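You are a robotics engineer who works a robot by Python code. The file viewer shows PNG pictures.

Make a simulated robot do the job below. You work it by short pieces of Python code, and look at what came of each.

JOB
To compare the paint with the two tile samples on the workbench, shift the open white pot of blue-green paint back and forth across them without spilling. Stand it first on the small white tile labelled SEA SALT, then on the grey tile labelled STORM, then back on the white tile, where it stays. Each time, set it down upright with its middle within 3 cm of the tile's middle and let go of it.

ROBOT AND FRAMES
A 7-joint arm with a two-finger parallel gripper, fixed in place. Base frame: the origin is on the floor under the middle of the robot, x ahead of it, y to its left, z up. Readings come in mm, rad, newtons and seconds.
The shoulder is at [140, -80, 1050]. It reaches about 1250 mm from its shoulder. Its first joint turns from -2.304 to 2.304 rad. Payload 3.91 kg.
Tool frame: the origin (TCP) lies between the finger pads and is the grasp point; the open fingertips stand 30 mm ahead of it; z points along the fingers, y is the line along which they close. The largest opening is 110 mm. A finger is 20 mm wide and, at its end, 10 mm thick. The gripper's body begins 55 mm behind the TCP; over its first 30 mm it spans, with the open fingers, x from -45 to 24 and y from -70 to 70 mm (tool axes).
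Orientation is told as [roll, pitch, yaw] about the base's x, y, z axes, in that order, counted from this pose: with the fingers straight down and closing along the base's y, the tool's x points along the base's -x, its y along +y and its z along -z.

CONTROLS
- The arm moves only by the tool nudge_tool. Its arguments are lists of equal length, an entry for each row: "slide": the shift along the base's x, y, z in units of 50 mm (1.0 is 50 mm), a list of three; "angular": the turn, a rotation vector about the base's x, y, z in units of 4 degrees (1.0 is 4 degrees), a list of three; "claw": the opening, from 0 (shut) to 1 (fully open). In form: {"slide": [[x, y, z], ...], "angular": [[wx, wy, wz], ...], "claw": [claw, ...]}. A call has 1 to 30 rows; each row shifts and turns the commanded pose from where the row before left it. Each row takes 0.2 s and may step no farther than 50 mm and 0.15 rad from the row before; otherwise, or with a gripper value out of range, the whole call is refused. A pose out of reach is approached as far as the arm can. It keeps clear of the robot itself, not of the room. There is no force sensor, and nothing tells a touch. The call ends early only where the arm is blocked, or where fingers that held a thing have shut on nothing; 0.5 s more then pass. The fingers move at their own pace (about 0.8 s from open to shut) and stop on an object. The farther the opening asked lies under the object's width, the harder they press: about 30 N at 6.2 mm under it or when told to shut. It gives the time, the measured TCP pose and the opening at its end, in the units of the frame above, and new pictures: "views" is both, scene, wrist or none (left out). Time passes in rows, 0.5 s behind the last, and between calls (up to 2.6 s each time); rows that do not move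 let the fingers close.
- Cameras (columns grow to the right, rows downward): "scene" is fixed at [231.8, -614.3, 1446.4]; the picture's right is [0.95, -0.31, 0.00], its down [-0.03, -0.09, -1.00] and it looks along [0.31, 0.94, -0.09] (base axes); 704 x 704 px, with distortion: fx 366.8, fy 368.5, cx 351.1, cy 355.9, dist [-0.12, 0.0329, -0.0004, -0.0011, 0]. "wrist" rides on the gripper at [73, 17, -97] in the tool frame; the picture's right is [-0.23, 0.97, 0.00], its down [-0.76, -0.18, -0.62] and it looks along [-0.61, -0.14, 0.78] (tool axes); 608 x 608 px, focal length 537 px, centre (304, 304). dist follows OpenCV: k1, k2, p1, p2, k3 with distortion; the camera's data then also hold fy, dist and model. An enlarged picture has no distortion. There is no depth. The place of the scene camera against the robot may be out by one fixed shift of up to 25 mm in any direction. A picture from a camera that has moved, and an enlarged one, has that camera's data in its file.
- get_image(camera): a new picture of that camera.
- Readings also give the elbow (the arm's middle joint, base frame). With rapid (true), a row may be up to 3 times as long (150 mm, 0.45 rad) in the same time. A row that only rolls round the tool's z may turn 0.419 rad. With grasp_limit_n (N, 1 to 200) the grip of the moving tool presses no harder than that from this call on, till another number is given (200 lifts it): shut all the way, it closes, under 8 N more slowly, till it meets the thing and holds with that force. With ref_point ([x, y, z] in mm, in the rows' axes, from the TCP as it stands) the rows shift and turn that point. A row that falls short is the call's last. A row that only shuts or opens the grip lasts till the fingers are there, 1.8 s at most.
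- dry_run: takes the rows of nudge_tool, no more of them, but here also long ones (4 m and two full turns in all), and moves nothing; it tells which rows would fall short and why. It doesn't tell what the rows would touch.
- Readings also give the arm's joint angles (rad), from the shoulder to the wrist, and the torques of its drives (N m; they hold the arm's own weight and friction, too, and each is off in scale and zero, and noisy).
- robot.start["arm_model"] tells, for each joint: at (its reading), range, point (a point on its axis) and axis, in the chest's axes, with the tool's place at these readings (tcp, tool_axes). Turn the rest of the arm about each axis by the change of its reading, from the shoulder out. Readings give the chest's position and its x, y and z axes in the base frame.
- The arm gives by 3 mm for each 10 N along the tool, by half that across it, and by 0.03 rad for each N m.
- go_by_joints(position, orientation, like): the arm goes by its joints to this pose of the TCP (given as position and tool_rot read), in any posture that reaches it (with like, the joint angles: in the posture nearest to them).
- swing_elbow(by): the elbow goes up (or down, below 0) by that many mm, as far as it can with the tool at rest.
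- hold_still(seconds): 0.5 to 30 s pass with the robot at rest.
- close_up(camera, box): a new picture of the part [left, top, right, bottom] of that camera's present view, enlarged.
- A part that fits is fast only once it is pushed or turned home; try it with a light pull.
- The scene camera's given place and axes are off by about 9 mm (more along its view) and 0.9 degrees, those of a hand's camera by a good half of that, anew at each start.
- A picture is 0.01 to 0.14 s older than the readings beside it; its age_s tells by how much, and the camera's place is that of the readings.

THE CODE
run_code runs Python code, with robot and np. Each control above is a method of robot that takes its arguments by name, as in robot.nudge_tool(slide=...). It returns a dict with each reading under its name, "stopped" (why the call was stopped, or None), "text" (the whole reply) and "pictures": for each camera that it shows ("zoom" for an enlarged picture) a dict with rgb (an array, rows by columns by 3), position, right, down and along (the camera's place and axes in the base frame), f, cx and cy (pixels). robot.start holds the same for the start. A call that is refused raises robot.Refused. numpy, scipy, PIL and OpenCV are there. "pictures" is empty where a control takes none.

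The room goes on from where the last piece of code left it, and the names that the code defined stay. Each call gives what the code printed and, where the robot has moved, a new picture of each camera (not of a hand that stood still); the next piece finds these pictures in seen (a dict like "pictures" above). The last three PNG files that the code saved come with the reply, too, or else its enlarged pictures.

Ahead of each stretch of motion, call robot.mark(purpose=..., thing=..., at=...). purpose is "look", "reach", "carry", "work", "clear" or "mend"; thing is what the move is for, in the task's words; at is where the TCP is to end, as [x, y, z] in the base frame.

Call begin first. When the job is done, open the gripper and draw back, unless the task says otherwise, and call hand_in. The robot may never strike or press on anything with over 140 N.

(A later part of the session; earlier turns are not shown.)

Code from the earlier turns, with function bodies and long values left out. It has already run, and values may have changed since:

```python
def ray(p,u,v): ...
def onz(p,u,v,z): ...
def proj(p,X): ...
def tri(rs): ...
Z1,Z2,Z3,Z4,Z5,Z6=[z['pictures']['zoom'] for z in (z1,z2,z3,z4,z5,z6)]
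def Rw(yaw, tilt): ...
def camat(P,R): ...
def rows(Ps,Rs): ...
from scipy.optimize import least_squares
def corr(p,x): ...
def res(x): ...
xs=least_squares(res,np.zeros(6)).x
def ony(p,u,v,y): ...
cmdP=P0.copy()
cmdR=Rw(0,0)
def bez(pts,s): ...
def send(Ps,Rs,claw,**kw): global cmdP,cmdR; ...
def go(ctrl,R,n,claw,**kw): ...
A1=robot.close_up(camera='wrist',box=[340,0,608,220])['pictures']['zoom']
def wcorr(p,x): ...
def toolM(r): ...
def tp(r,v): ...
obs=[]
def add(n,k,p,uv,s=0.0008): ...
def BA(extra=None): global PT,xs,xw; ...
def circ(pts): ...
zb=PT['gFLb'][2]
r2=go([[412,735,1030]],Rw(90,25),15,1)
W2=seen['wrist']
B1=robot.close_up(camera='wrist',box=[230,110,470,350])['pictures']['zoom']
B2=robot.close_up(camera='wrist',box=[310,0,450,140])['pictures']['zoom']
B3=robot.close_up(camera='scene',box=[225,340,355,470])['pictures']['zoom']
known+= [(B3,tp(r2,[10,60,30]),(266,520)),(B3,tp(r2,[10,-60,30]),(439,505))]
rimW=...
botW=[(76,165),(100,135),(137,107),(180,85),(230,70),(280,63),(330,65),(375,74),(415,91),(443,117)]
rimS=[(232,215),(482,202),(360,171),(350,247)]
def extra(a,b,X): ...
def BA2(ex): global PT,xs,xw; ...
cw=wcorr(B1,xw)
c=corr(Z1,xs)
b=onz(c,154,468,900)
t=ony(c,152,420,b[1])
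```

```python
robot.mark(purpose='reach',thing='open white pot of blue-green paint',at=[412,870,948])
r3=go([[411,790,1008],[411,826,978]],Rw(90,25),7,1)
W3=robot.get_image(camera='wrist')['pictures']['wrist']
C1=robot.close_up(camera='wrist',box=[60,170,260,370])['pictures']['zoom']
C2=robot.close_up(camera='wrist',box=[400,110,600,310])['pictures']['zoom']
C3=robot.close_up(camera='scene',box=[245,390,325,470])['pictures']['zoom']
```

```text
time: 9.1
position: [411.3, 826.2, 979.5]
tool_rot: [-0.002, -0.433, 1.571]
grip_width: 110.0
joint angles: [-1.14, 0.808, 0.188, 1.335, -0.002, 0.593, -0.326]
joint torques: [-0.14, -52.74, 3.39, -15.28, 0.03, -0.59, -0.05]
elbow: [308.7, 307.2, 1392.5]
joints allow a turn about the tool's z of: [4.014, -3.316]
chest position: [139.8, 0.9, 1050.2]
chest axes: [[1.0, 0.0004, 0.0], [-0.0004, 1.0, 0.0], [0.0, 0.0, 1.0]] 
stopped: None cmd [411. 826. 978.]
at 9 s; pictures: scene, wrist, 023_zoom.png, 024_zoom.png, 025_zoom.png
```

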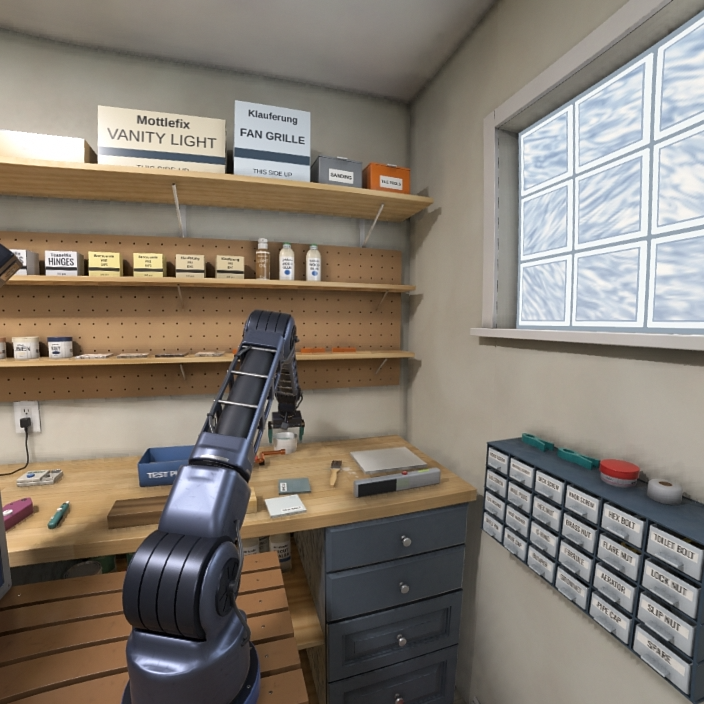

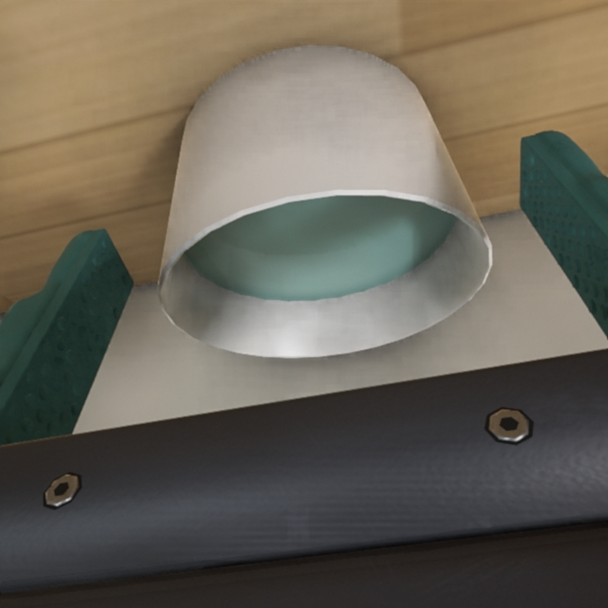

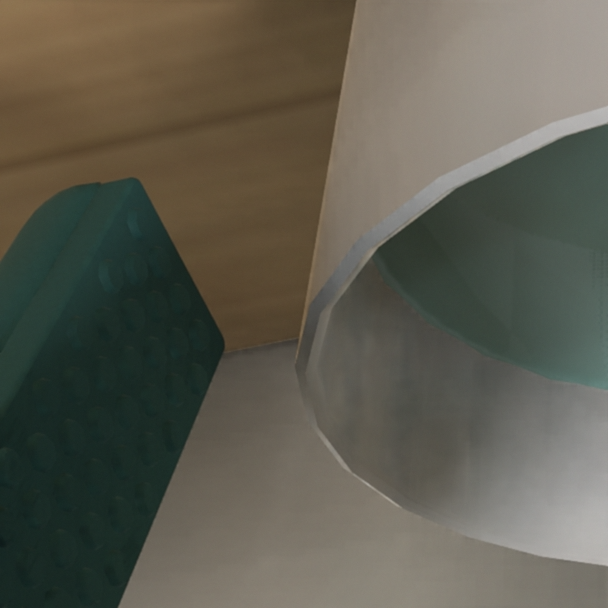

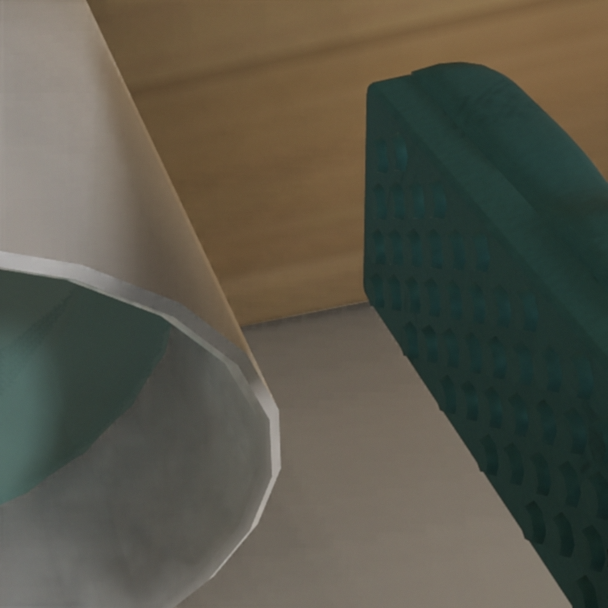

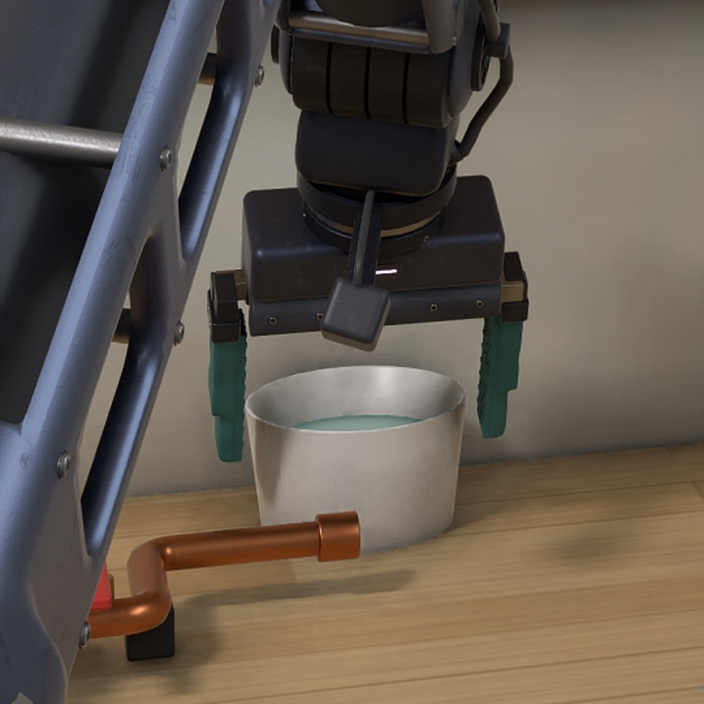

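```python
rim3=[(C1,u) for u in [(295,368),(312,305),(360,238),(440,178),(555,122),(315,430),(348,472),(402,509),(470,536),(545,557)]]+[(C2,u) for u in [(0,251),(85,265),(175,300),(245,354),(279,410),(280,468),(258,526),(215,578)]]+[(W3,u) for u in [(340,190),(300,358),(380,345)]]
bot3=[(195,103),(225,74),(265,53),(315,44),(360,50),(398,67)]
known+= [(C3,tp(r3,[10,60,30]),(231,462)),(C3,tp(r3,[10,-60,30]),(493,438))]
def extra2(a,b,X):
    r=extra(a,b,X);C=X['rim'];Rr,Rb=X['rad'][:2];zb=X['gFLb'][2]
    r+=[(np.linalg.norm((onz(wcorr(p,b),*uv,C[2])-C)[:2])-Rr)/0.6 for p,uv in rim3]
    r+=[(np.linalg.norm((onz(wcorr(W3,b),*uv,zb)-C)[:2])-Rb)/0.7 for uv in bot3]
    h=55+X['rad'][2]*3
    r+=list((proj(wcorr(C1,b),tp(r3,[0,-h,30]))-[181,261])/6)+list((proj(wcorr(C2,b),tp(r3,[0,h,30]))-[365,188])/6)
    return r
BA2(extra2)
for p,pts in ((B1,[(B1,u) for u in rimW]),(W3,rim3)):
    print(circ([onz(wcorr(q,xw),*u,PT['rim'][2]) for q,u in pts]))
```

```text
cost 19.945094583626364 [ -0.14  11.09 -27.36   0.32  -0.41   0.87] [-2.13  4.41 -1.22  0.49  0.03  0.14]
cap [390.7 768.2 931.1] [0.5 2.1 2. ]
gBL [350.2 562.1 909.8] [0.8 1.6 1.3]
gBR [448.3 551.7 909.8] [0.8 1.5 1.3]
gFL [340.1 464.5 909.7] [0.8 1.2 1.3]
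gFLb [340.1 465.2 901.9] [0.8 1.2 1.2]
gFR [438.2 454.1 909.8] [0.7 1.2 1.3]
knob [687.  294.  784.9] [2.4 2.3 3.8]
wBL [295.1 431.  909.8] [0.9 1.2 1.4]
wBR [393.3 439.2 909.8] [0.7 1.2 1.3]
wFL [303.8 332.5 909.8] [1.1 2.  1.4]
wFR [402.1 341.3 909.8] [0.7 1.  1.3]
rim [412.7 869.3 961.3] [0.4 1.7 1.1]
rad [51.5 45.1  0.4] [0.2 0.6 0.3]
(array([412.6, 869.4]), np.float64(51.6), np.float64(0.15))
(array([412.9, 869.1]), np.float64(51.4), np.float64(0.27))
at 9 s; pictures: none, as the robot has not moved
```

```python
G=np.array([412.3,872.5,947.])
robot.mark(purpose='reach',thing='open white pot of blue-green paint',at=G.tolist())
r4=go([[412.3,852,965],G],Rw(90,25),6,1)
r5=send([G],[cmdR],0,grasp_limit_n=25)
D1=robot.close_up(camera='scene',box=[245,390,325,470])['pictures']['zoom']
```

```text
time: 10.9
position: [411.9, 874.4, 946.2]
tool_rot: [-0.002, -0.435, 1.57]
grip_width: 110.0
joint angles: [-1.171, 0.918, 0.178, 1.189, -0.016, 0.627, -0.311]
joint torques: [0.85, -56.1, 3.79, -15.56, 0.1, -0.63, -0.09]
elbow: [310.6, 344.4, 1341.3]
joints allow a turn about the tool's z of: [3.84, -3.142]
chest position: [139.8, 0.9, 1050.2]
chest axes: [[1.0, 0.0004, 0.0], [-0.0004, 1.0, -0.0001], [0.0, 0.0001, 1.0]] 
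stopped: None cmd [412.3 872.5 947. ]
time: 11.8
position: [412.1, 874.4, 946.0]
tool_rot: [-0.002, -0.435, 1.57]
grip_width: 103.2
joint angles: [-1.171, 0.918, 0.178, 1.189, -0.016, 0.627, -0.311]
joint torques: [0.17, -55.45, 3.62, -15.35, 0.15, -0.33, -0.11]
elbow: [310.6, 344.4, 1341.3]
joints allow a turn about the tool's z of: [3.84, -3.142]
chest position: [139.9, 0.9, 1050.2]
chest axes: [[1.0, 0.0004, 0.0], [-0.0004, 1.0, 0.0], [0.0, 0.0, 1.0]] 
stopped: None cmd [412.3 872.5 947. ]
at 12 s; pictures: scene, wrist, 029_zoom.png
```

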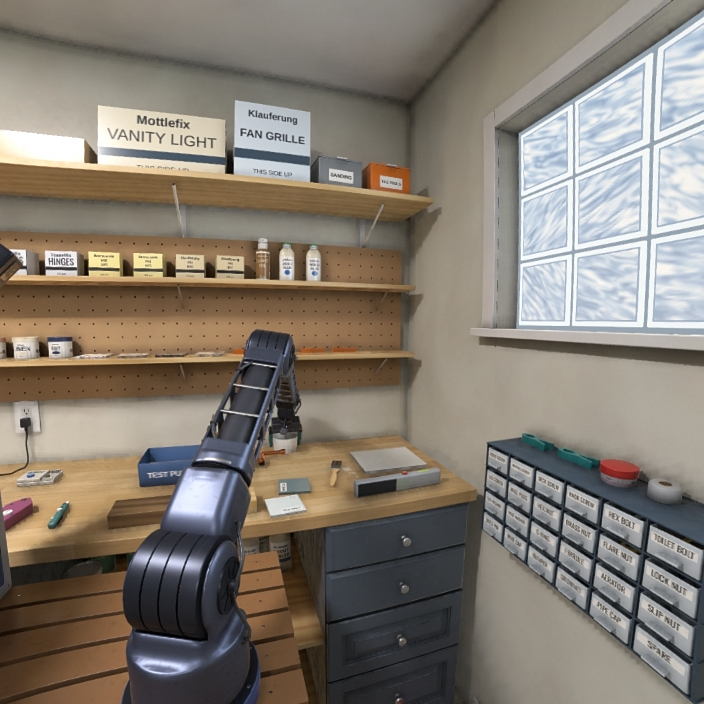

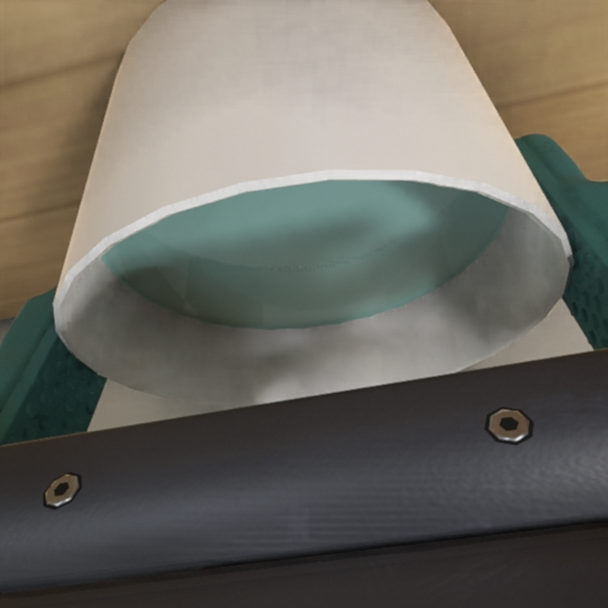

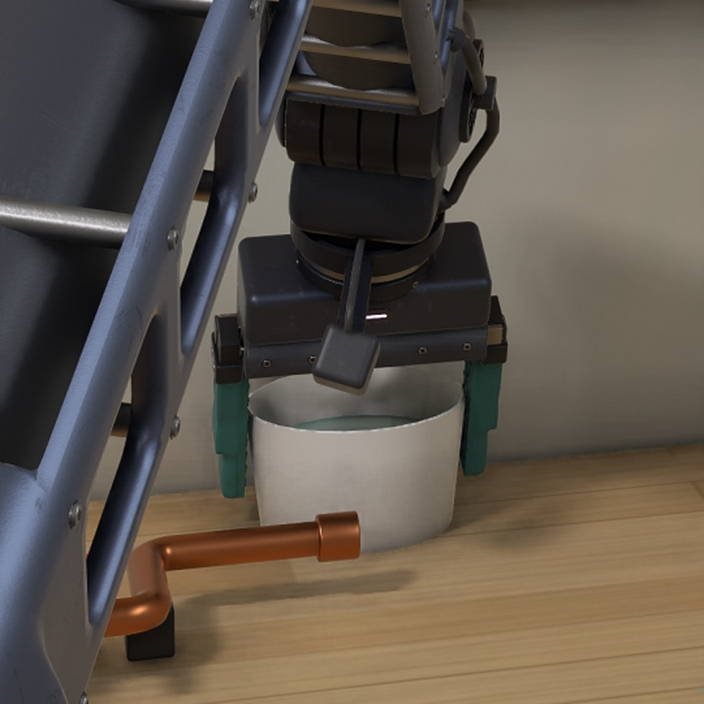

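```python
W5=seen['wrist']
TW=np.mean([PT[k] for k in('wBL','wBR','wFR','wFL')],0);TG=np.mean([PT[k] for k in('gBL','gBR','gFR','gFL')],0)
PW=np.array([TW[0],TW[1]+4,954.5]);PG=np.array([TG[0],TG[1]+4,954.5]);print(TW,TG)
robot.mark(purpose='carry',thing='pot of paint to the white tile SEA SALT',at=PW.tolist())
r6=go([[412.3,871,990],[411,845,1010]],cmdR,8,0)
D2=robot.close_up(camera='scene',box=[245,385,325,465])['pictures']['zoom']
```

```text
[348.58148609 385.99519016 909.78115341] [394.2125213  508.07701986 909.78162946]
time: 13.8
position: [411.8, 846.4, 1010.0]
tool_rot: [-0.002, -0.435, 1.57]
grip_width: 103.2
joint angles: [-1.15, 0.813, 0.19, 1.255, -0.012, 0.665, -0.309]
joint torques: [0.66, -56.95, 3.52, -17.29, 0.13, -0.77, -0.06]
elbow: [303.0, 311.4, 1389.4]
joints allow a turn about the tool's z of: [3.84, -3.142]
chest position: [139.9, 1.0, 1050.2]
chest axes: [[1.0, 0.0004, -0.0001], [-0.0004, 1.0, -0.0001], [0.0001, 0.0001, 1.0]] 
stopped: None cmd [ 411.  845. 1010.]
at 14 s; pictures: scene, wrist, 032_zoom.png
```

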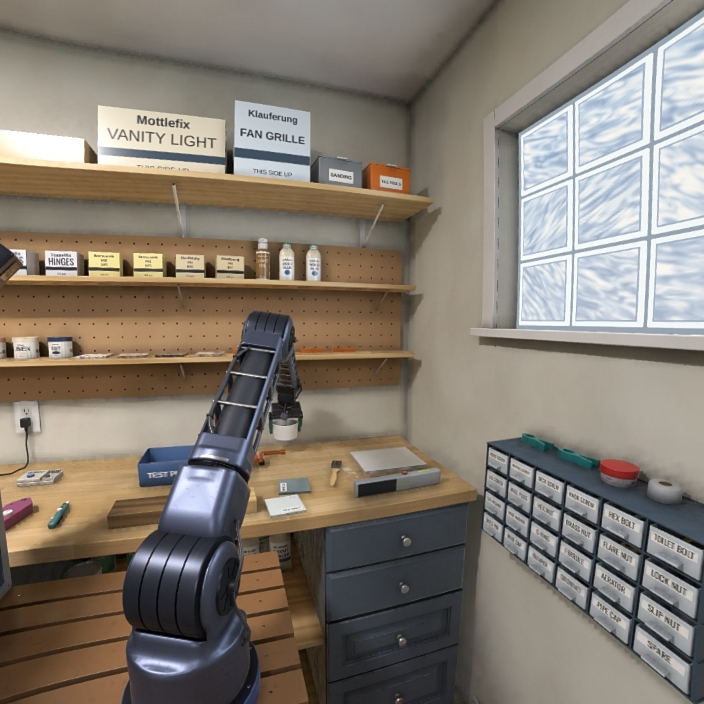

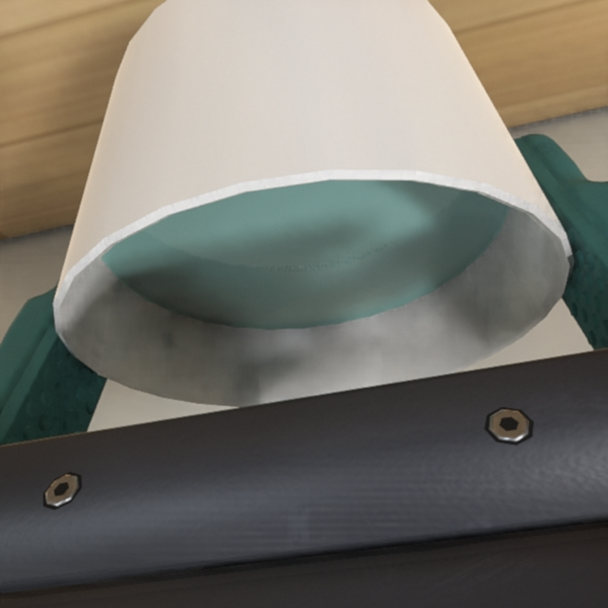

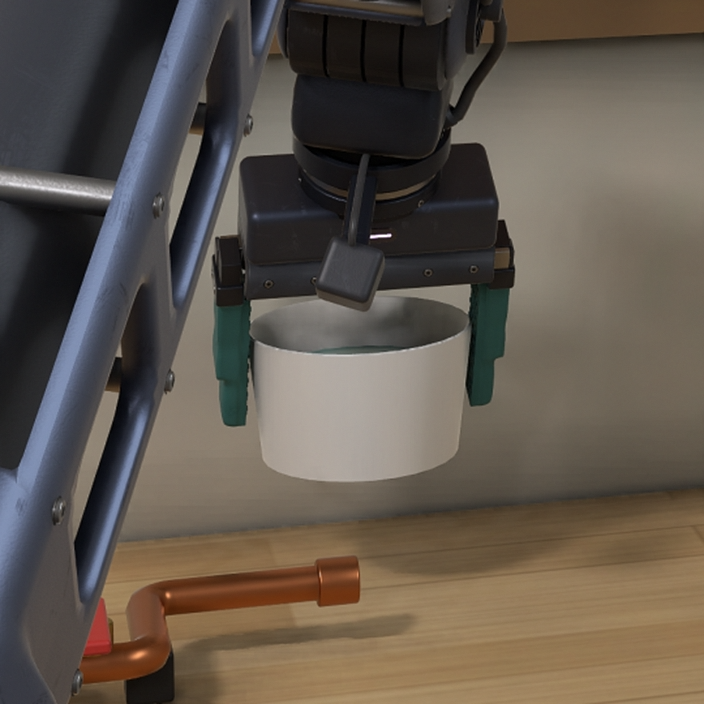

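```python
c=wcorr(A1,xw);print('block edge',onz(c,572,62,902),onz(c,552,340,902))
PW[2]=PG[2]=953.5
robot.mark(purpose='carry',thing='pot of paint to the white tile SEA SALT',at=PW.tolist())
r7=go([[395,680,1014],[352,430,1010],[PW[0],PW[1],1000],PW],cmdR,21,0)
D3=robot.close_up(camera='scene',box=[240,440,330,530])['pictures']['zoom']
```

```text
block edge [270.14950309 376.24534177 902.        ] [267.40559213 455.82993061 902.        ]
time: 18.2
position: [348.9, 392.0, 956.3]
tool_rot: [-0.002, -0.435, 1.57]
grip_width: 103.2
joint angles: [-0.48, 0.29, 0.651, 2.431, 0.288, 0.091, -0.775]
joint torques: [0.14, -24.89, 3.65, -10.24, 0.01, -0.46, -0.03]
elbow: [295.0, 30.5, 1558.8]
joints allow a turn about the tool's z of: [4.712, -3.84]
chest position: [139.8, 0.9, 1050.2]
chest axes: [[1.0, 0.0004, 0.0], [-0.0004, 1.0, 0.0], [0.0, 0.0, 1.0]] 
stopped: None cmd [348.6 390.  953.5]
at 18 s; pictures: scene, wrist, 035_zoom.png
```

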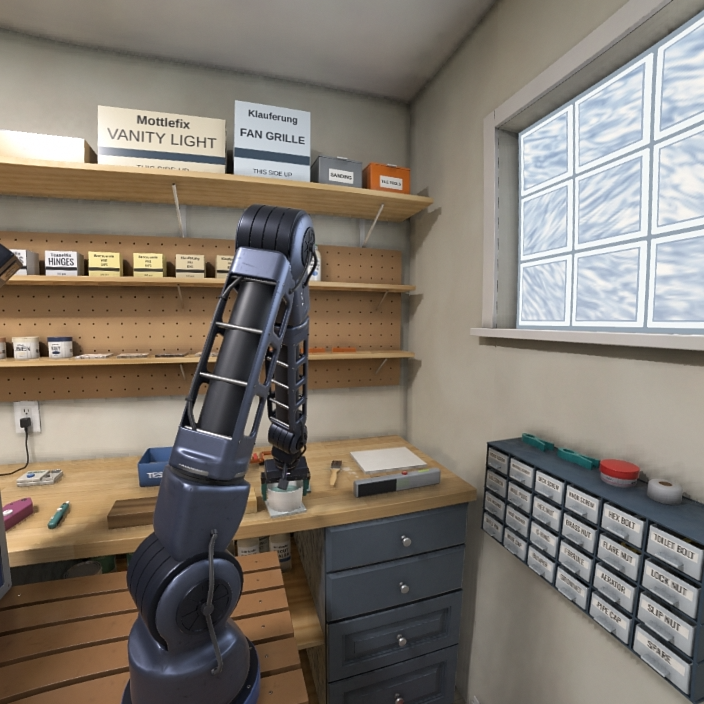

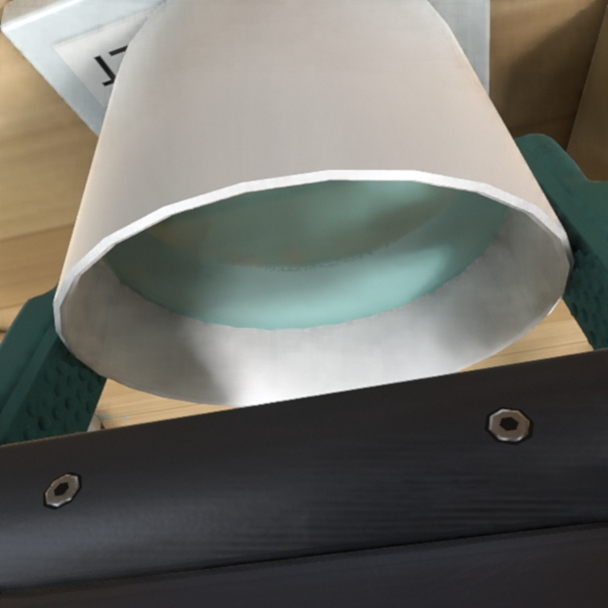

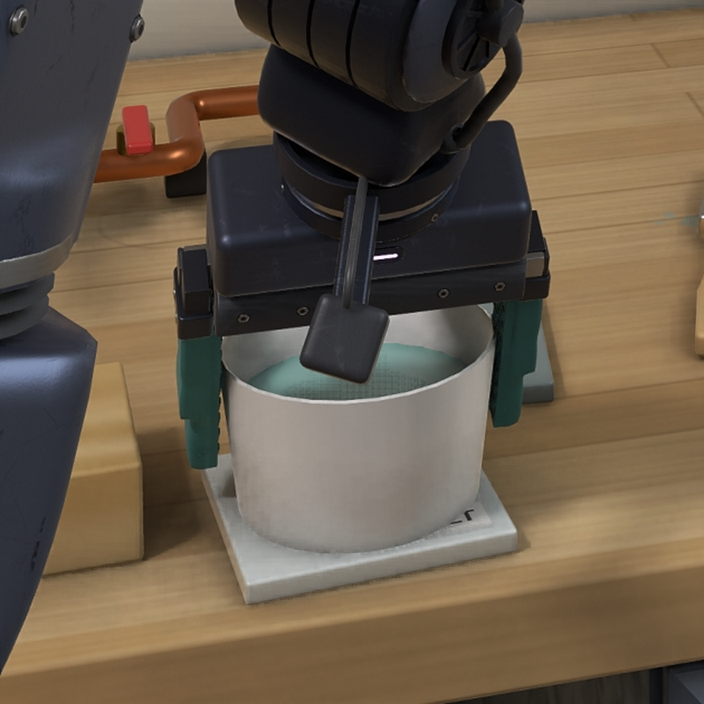

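```python
W7=seen['wrist']
c=wcorr(W7,xw)
print('corner',tri([ray(c,2,32),ray(corr(Z3,xs),498,473),ray(wcorr(A1,xw),53,57)]),PT['wFR'])
for z in (908,910,912):
    a=onz(c,2,32,z);a2=onz(c,99,137,z);b=onz(c,490,3,z);b2=onz(c,489,88,z)
    d=(b2-b)/np.linalg.norm(b2-b);print(z,a.round(1),np.linalg.norm(np.cross(a-b,d)).round(1),np.linalg.norm(np.cross(a2-b,d)).round(1))
print(np.linalg.norm(PT['wBL']-PT['wBR']))
E1=robot.close_up(camera='scene',box=[262,488,310,522])['pictures']['zoom']
E2=robot.close_up(camera='wrist',box=[0,0,200,200])['pictures']['zoom']
```

```text
corner (array([402.04585819, 342.48470366, 909.58442487]), [1.3, 0.4, 1.0]) [402.14428994 341.34805571 909.79052894]
908 [403.  344.8 908. ] 101.0 100.5
910 [401.8 343.7 910. ] 99.2 98.7
912 [400.5 342.5 912. ] 97.3 96.9
98.56422584875281
at 18 s; pictures: 037_zoom.png, 038_zoom.png
```

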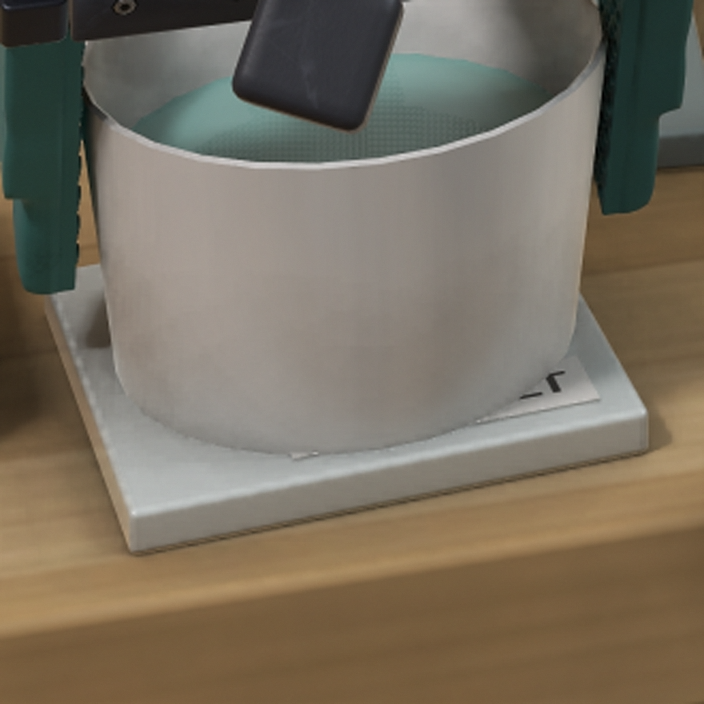

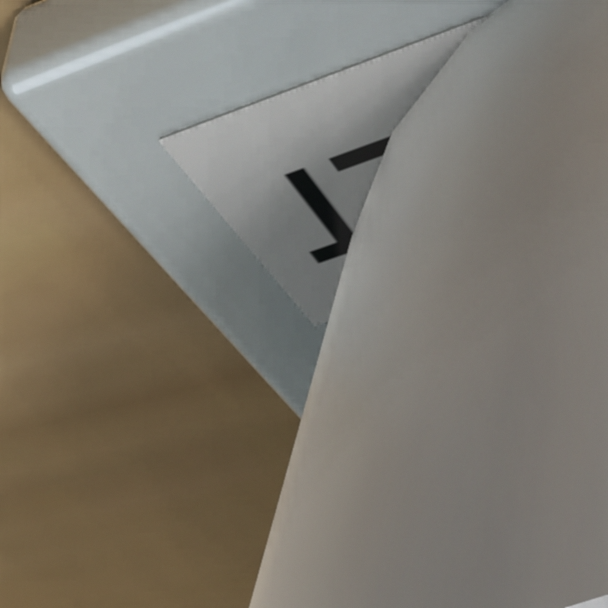

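```python
PW[2]=PG[2]=951.7
robot.mark(purpose='carry',thing='pot of paint to the white tile SEA SALT',at=PW.tolist())
r8=send([PW],[cmdR],0)
robot.mark(purpose='clear',thing='pot of paint on the white tile SEA SALT',at=PW.tolist())
r9=send([PW]*5,[cmdR]*5,1)
F1=robot.close_up(camera='scene',box=[250,460,320,530])['pictures']['zoom']
F2=robot.close_up(camera='wrist',box=[0,220,200,420])['pictures']['zoom']
F3=robot.close_up(camera='wrist',box=[408,130,608,330])['pictures']['zoom']
```

```text
time: 18.7
position: [349.0, 391.9, 956.3]
tool_rot: [-0.002, -0.435, 1.57]
grip_width: 103.2
joint angles: [-0.48, 0.29, 0.651, 2.431, 0.288, 0.091, -0.775]
joint torques: [-0.2, -20.82, 2.45, -8.14, -0.18, -0.2, -0.04]
elbow: [295.0, 30.5, 1558.8]
joints allow a turn about the tool's z of: [4.712, -3.84]
chest position: [139.8, 0.8, 1050.2]
chest axes: [[1.0, 0.0004, 0.0], [-0.0004, 1.0, 0.0001], [0.0, -0.0001, 1.0]] 
stopped: None cmd [348.6 390.  951.7]
time: 20.3
position: [347.9, 391.6, 953.0]
tool_rot: [-0.002, -0.435, 1.57]
grip_width: 110.2
joint angles: [-0.485, 0.297, 0.648, 2.433, 0.286, 0.082, -0.775]
joint torques: [0.46, -24.29, 2.85, -9.58, -0.02, -0.43, -0.03]
elbow: [294.2, 31.2, 1556.7]
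joints allow a turn about the tool's z of: [4.712, -3.84]
chest position: [139.8, 0.9, 1050.2]
chest axes: [[1.0, 0.0004, 0.0], [-0.0004, 1.0, 0.0], [0.0, 0.0, 1.0]] 
stopped: None cmd [348.6 390.  951.7]
at 20 s; pictures: scene, wrist, 041_zoom.png, 042_zoom.png, 043_zoom.png
```

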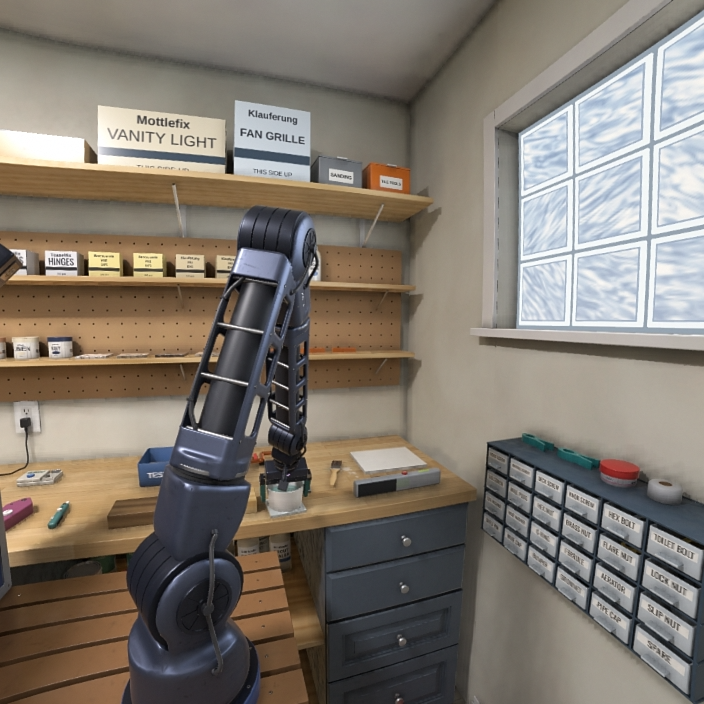

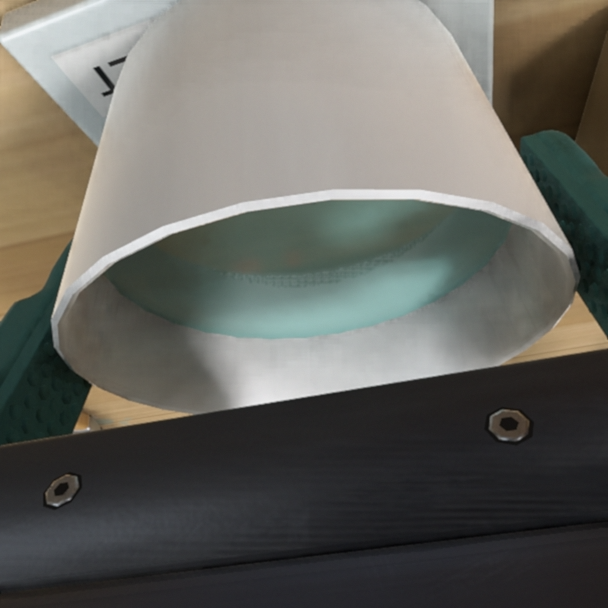

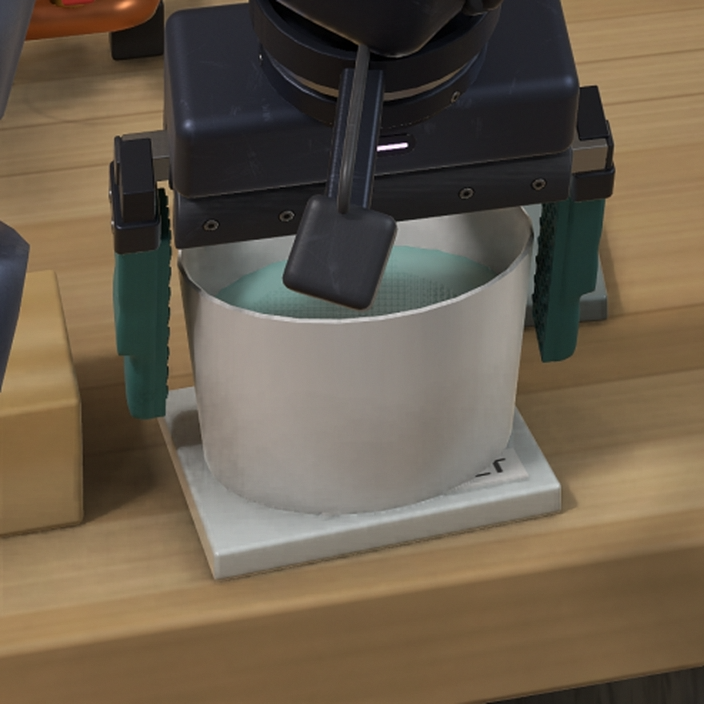

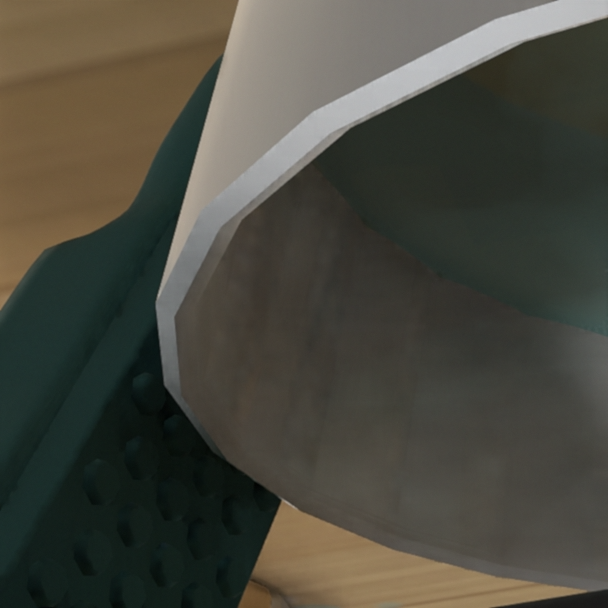

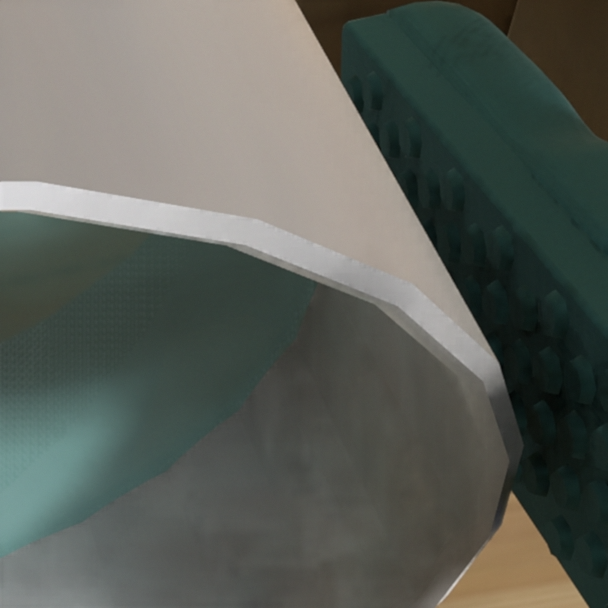

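```python
W9=seen['wrist']
pts=[(F2,u) for u in [(157,302),(200,213),(316,111),(495,19),(165,385),(220,455),(296,510),(390,548)]]+[(F3,u) for u in [(36,181),(258,220),(413,285),(498,362),(523,445),(500,525)]]
for z in (969,970.5,972):print(z,circ([onz(wcorr(p,xw),*u,z) for p,u in pts]),'tile',TW.round(1),'tcp',r9['position'])
_=robot.close_up(camera='scene',box=[292,474,314,496])
_=robot.close_up(camera='scene',box=[257,476,279,498])
```

```text
969 (array([349.3, 388.8]), np.float64(52.2), np.float64(0.11)) tile [348.6 386.  909.8] tcp [347.9, 391.6, 953.0]
970.5 (array([348.8, 385.2]), np.float64(50.4), np.float64(0.1)) tile [348.6 386.  909.8] tcp [347.9, 391.6, 953.0]
972 (array([348.3, 381.7]), np.float64(48.7), np.float64(0.1)) tile [348.6 386.  909.8] tcp [347.9, 391.6, 953.0]
at 20 s; pictures: 045_zoom.png, 046_zoom.png
```

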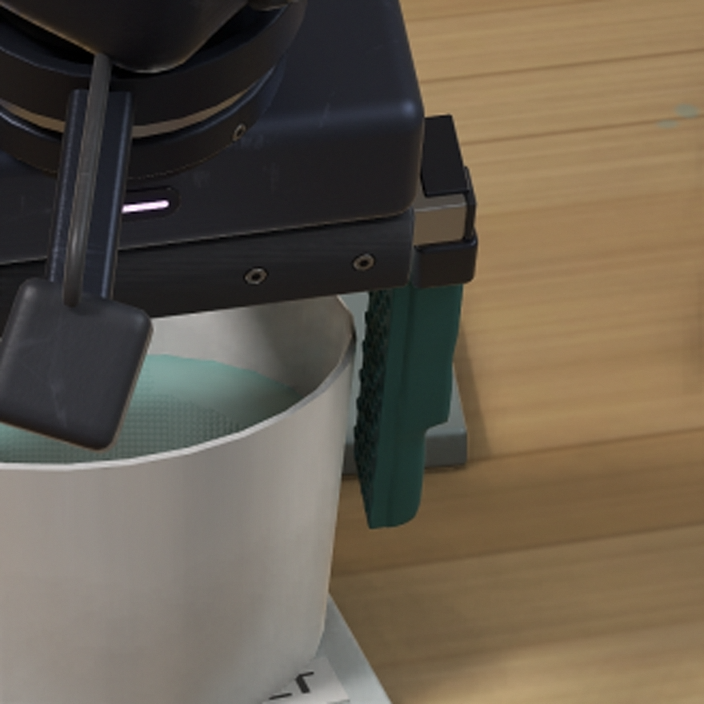

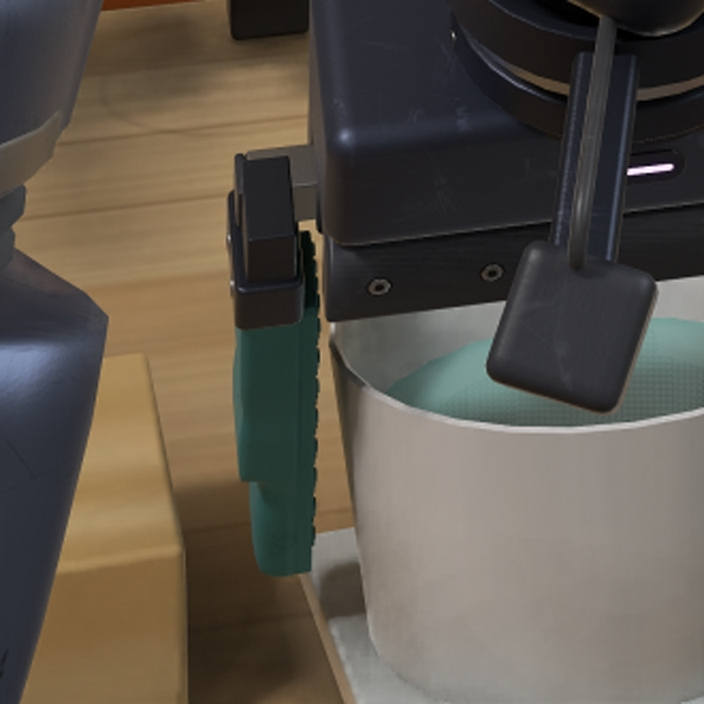

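```python
robot.hold_still(seconds=1.0)
robot.mark(purpose='reach',thing='pot of paint on the white tile SEA SALT',at=PW.tolist())
r10=send([PW],[cmdR],0,grasp_limit_n=25)
assert 100<r10['grip_width']<105
PG[2]=951.6
robot.mark(purpose='carry',thing='pot of paint to the grey tile STORM',at=PG.tolist())
up=np.array([0,0,45.])
r11=go([PW+up,PG+up,PG],cmdR,13,0)
_=robot.close_up(camera='scene',box=[255,445,330,520])
```

```text
time: 22.1
position: [348.7, 392.1, 953.1]
tool_rot: [-0.002, -0.435, 1.57]
grip_width: 103.3
joint angles: [-0.483, 0.295, 0.649, 2.433, 0.286, 0.084, -0.775]
joint torques: [0.17, -23.25, 3.8, -9.72, -0.01, -0.22, -0.06]
elbow: [296.4, 35.6, 1556.1]
joints allow a turn about the tool's z of: [4.712, -3.84]
chest position: [139.8, 0.9, 1050.2]
chest axes: [[1.0, 0.0004, 0.0], [-0.0004, 1.0, 0.0], [0.0, 0.0, 1.0]] 
stopped: None cmd [348.6 390.  951.7]
time: 25.0
position: [393.4, 513.3, 953.0]
tool_rot: [-0.001, -0.437, 1.57]
grip_width: 103.2
joint angles: [-0.778, 0.429, 0.384, 2.154, 0.183, 0.197, -0.644]
joint torques: [-0.12, -32.93, 3.36, -11.35, 0.02, -0.43, -0.07]
elbow: [315.1, 111.9, 1527.0]
joints allow a turn about the tool's z of: [4.538, -3.665]
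chest position: [139.8, 0.8, 1050.2]
chest axes: [[1.0, 0.0004, 0.0], [-0.0004, 1.0, 0.0], [0.0, 0.0, 1.0]] 
stopped: None cmd [394.2 512.1 951.6]
at 25 s; pictures: scene, wrist, 050_zoom.png
```

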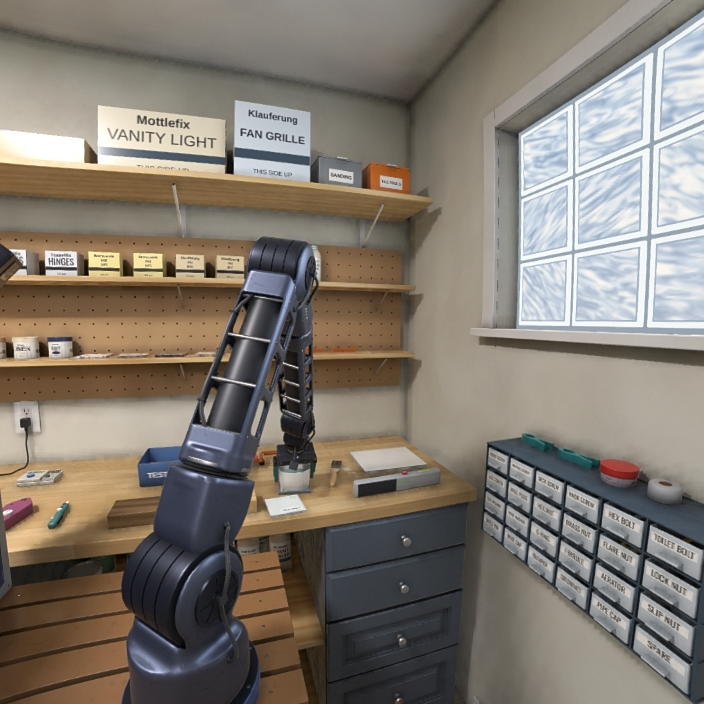

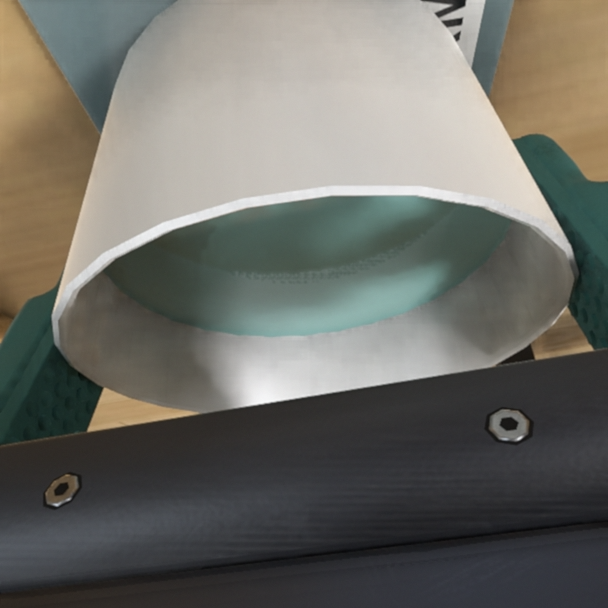

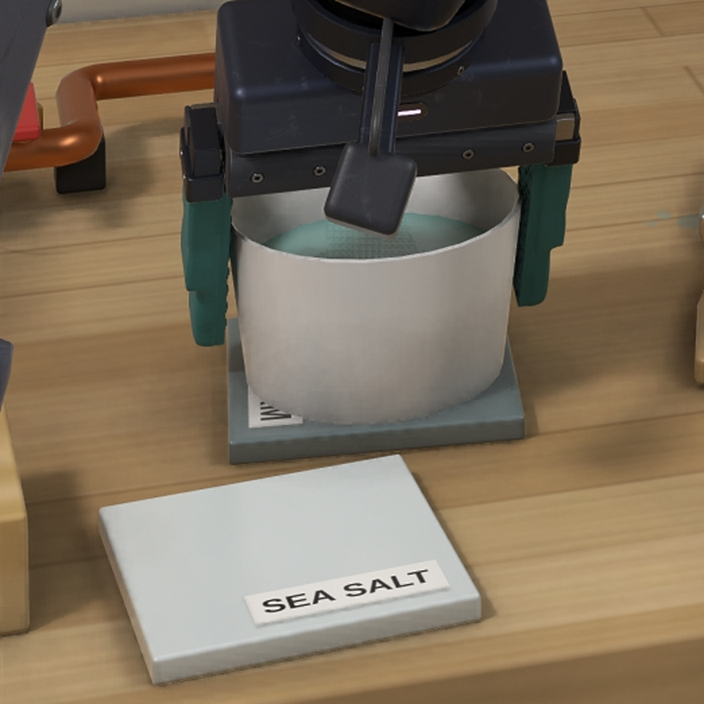

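```python
robot.mark(purpose='clear',thing='pot of paint on the grey tile STORM',at=PG.tolist())
r12=send([PG]*5,[cmdR]*5,1)
_=robot.close_up(camera='scene',box=[265,448,325,505])
```

```text
time: 26.6
position: [392.8, 512.4, 951.5]
tool_rot: [-0.002, -0.437, 1.571]
grip_width: 110.2
joint angles: [-0.778, 0.431, 0.384, 2.154, 0.182, 0.194, -0.642]
joint torques: [0.1, -33.22, 3.77, -10.98, -0.04, -0.47, -0.05]
elbow: [318.2, 117.3, 1524.7]
joints allow a turn about the tool's z of: [4.538, -3.665]
chest position: [139.8, 0.9, 1050.2]
chest axes: [[1.0, 0.0004, 0.0], [-0.0004, 1.0, 0.0], [0.0, 0.0, 1.0]] 
stopped: None cmd [394.2 512.1 951.6]
at 27 s; pictures: scene, wrist, 053_zoom.png
```

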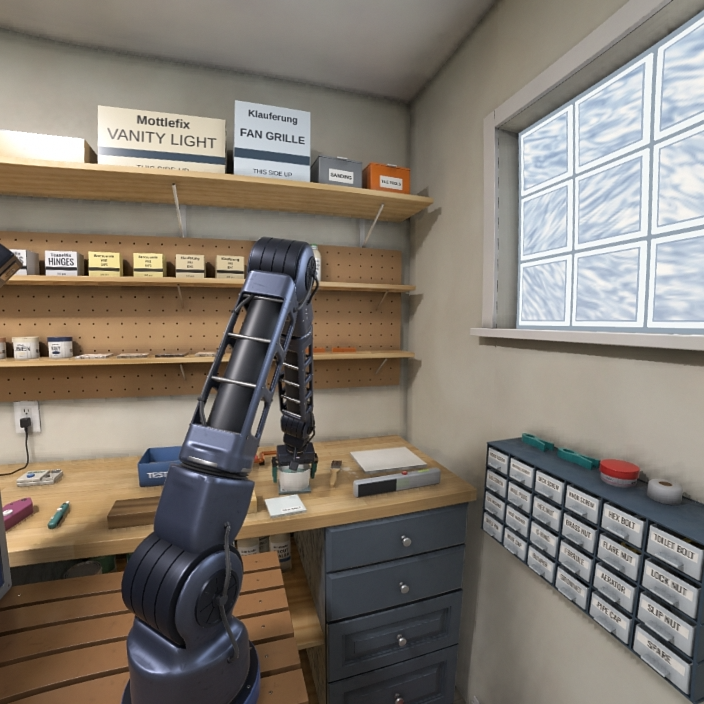

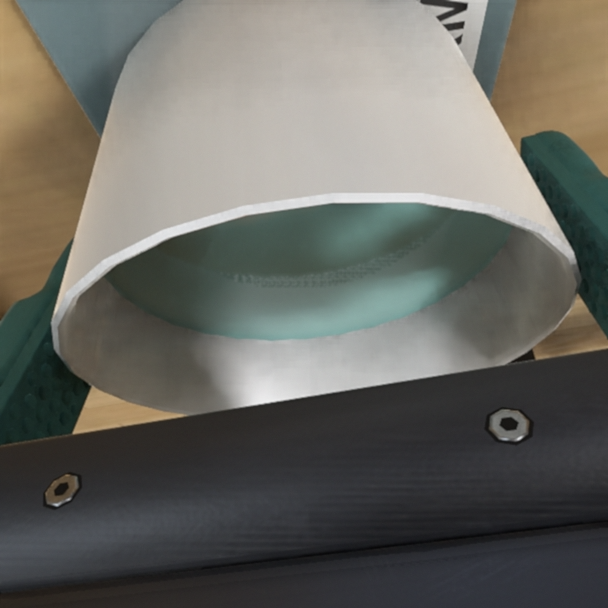

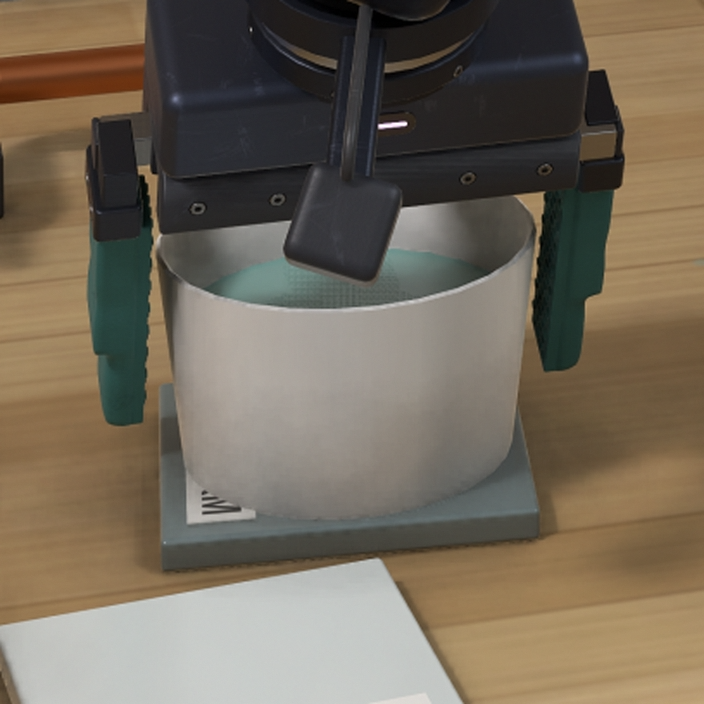

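```python
W12=seen['wrist']
print('on grey',circ([onz(wcorr(W12,xw),*u,969.4) for u in [(51,323),(66,293),(104,260),(163,230),(240,206),(330,193),(420,194),(495,206),(547,229),(574,254),(581,280),(55,350),(573,305)]]),TG.round(1))
robot.hold_still(seconds=1.0)
robot.mark(purpose='reach',thing='pot of paint on the grey tile STORM',at=PG.tolist())
r13=send([PG],[cmdR],0,grasp_limit_n=25)
assert 100<r13['grip_width']<105
PW[2]=951.0
robot.mark(purpose='carry',thing='pot of paint back to the white tile SEA SALT',at=PW.tolist())
r14=go([PG+up,PW+up,PW],cmdR,13,0)
_=robot.close_up(camera='scene',box=[250,460,320,530])
```

```text
on grey (array([397.1, 513.3]), np.float64(53.0), np.float64(0.1)) [394.2 508.1 909.8]
time: 28.4
position: [392.8, 512.5, 951.4]
tool_rot: [-0.002, -0.437, 1.571]
grip_width: 103.3
joint angles: [-0.778, 0.431, 0.382, 2.154, 0.182, 0.194, -0.642]
joint torques: [0.37, -33.02, 2.67, -10.65, 0.02, -0.5, -0.06]
elbow: [318.2, 117.3, 1524.7]
joints allow a turn about the tool's z of: [4.538, -3.665]
chest position: [139.8, 0.9, 1050.2]
chest axes: [[1.0, 0.0004, 0.0], [-0.0004, 1.0, 0.0], [0.0, 0.0, 1.0]] 
stopped: None cmd [394.2 512.1 951.6]
time: 31.4
position: [347.0, 390.8, 951.4]
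tool_rot: [-0.002, -0.437, 1.571]
grip_width: 103.3
joint angles: [-0.485, 0.297, 0.646, 2.435, 0.307, 0.08, -0.796]
joint torques: [-0.46, -25.1, 3.55, -10.77, -0.07, -0.79, 0.04]
elbow: [296.8, 34.8, 1558.3]
joints allow a turn about the tool's z of: [4.712, -3.84]
chest position: [139.9, 0.9, 1050.2]
chest axes: [[1.0, 0.0004, -0.0001], [-0.0004, 1.0, 0.0], [0.0001, 0.0, 1.0]] 
stopped: None cmd [348.6 390.  951. ]
at 31 s; pictures: scene, wrist, 058_zoom.png
```

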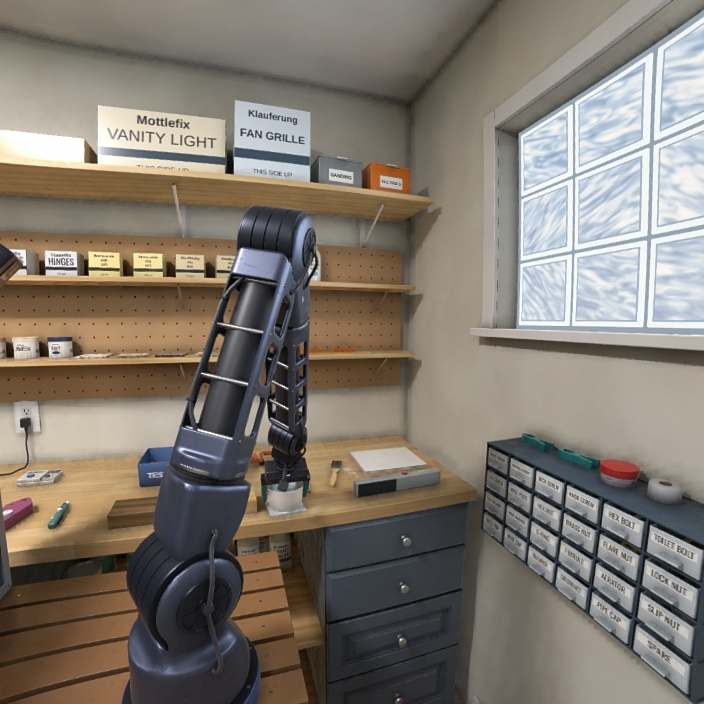

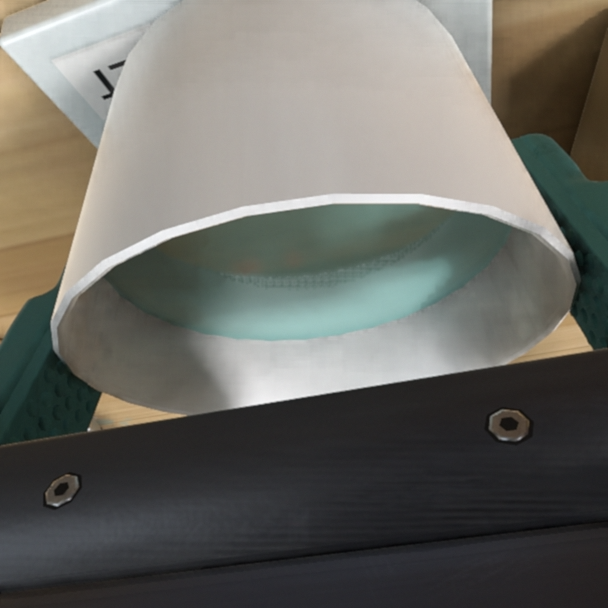

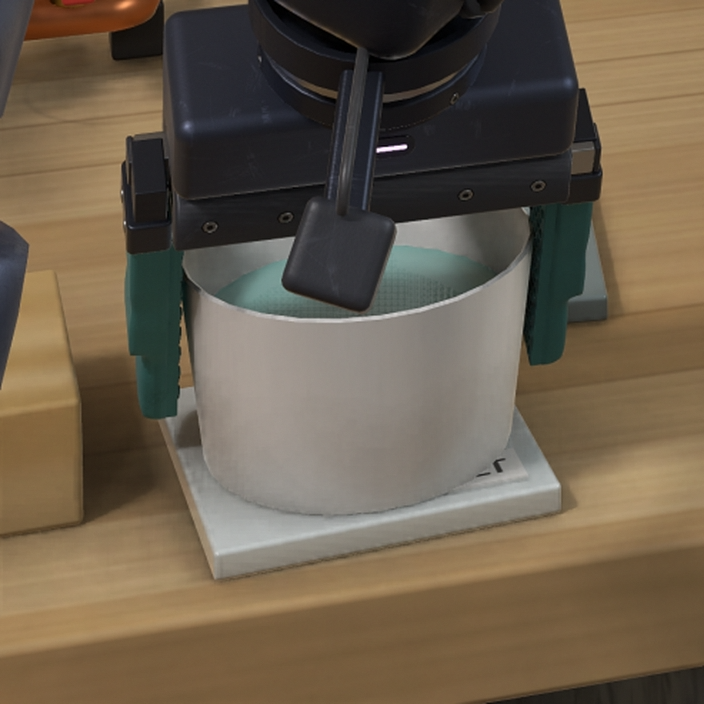

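```python
END=PW+[0,-25,150]
sl,an=rows([cmdP,END],[cmdR,cmdR]);t=robot.dry_run(slide=sl,angular=an,claw=[1])['text'];print(t)
assert 'every row' in t
robot.mark(purpose='clear',thing='pot of paint on the white tile SEA SALT',at=END.tolist())
r15=send([PW],[cmdR],1)
assert r15['grip_width']>109
r16=go([END],cmdR,10,1)
H1=robot.close_up(camera='scene',box=[250,460,330,530])['pictures']['zoom']
H2=robot.close_up(camera='scene',box=[220,400,400,560])['pictures']['zoom']
```

```text
every row is in reach
time: 32.1
position: [347.0, 390.9, 951.2]
tool_rot: [-0.002, -0.437, 1.571]
grip_width: 110.0
joint angles: [-0.487, 0.297, 0.644, 2.435, 0.305, 0.08, -0.796]
joint torques: [0.17, -23.99, 3.44, -9.94, 0.02, -0.36, -0.01]
elbow: [296.1, 34.6, 1555.8]
joints allow a turn about the tool's z of: [4.712, -3.84]
chest position: [139.8, 0.9, 1050.2]
chest axes: [[1.0, 0.0004, 0.0], [-0.0004, 1.0, 0.0], [0.0, 0.0, 1.0]] 
stopped: None cmd [348.6 390.  951. ]
time: 34.5
position: [348.3, 364.9, 1100.5]
tool_rot: [-0.002, -0.437, 1.571]
grip_width: 110.0
joint angles: [-0.199, -0.075, 0.817, 2.367, 0.583, 0.517, -1.014]
joint torques: [0.05, -9.82, -0.7, -14.49, 0.05, -0.26, -0.05]
elbow: [124.2, -48.8, 1591.3]
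joints allow a turn about the tool's z of: [4.538, -1.92]
chest position: [139.8, 0.9, 1050.2]
chest axes: [[1.0, 0.0004, 0.0], [-0.0004, 1.0, 0.0], [0.0, 0.0, 1.0]] 
stopped: None cmd [ 348.6  365.  1101. ]
at 35 s; pictures: scene, wrist, 063_zoom.png, 064_zoom.png
```

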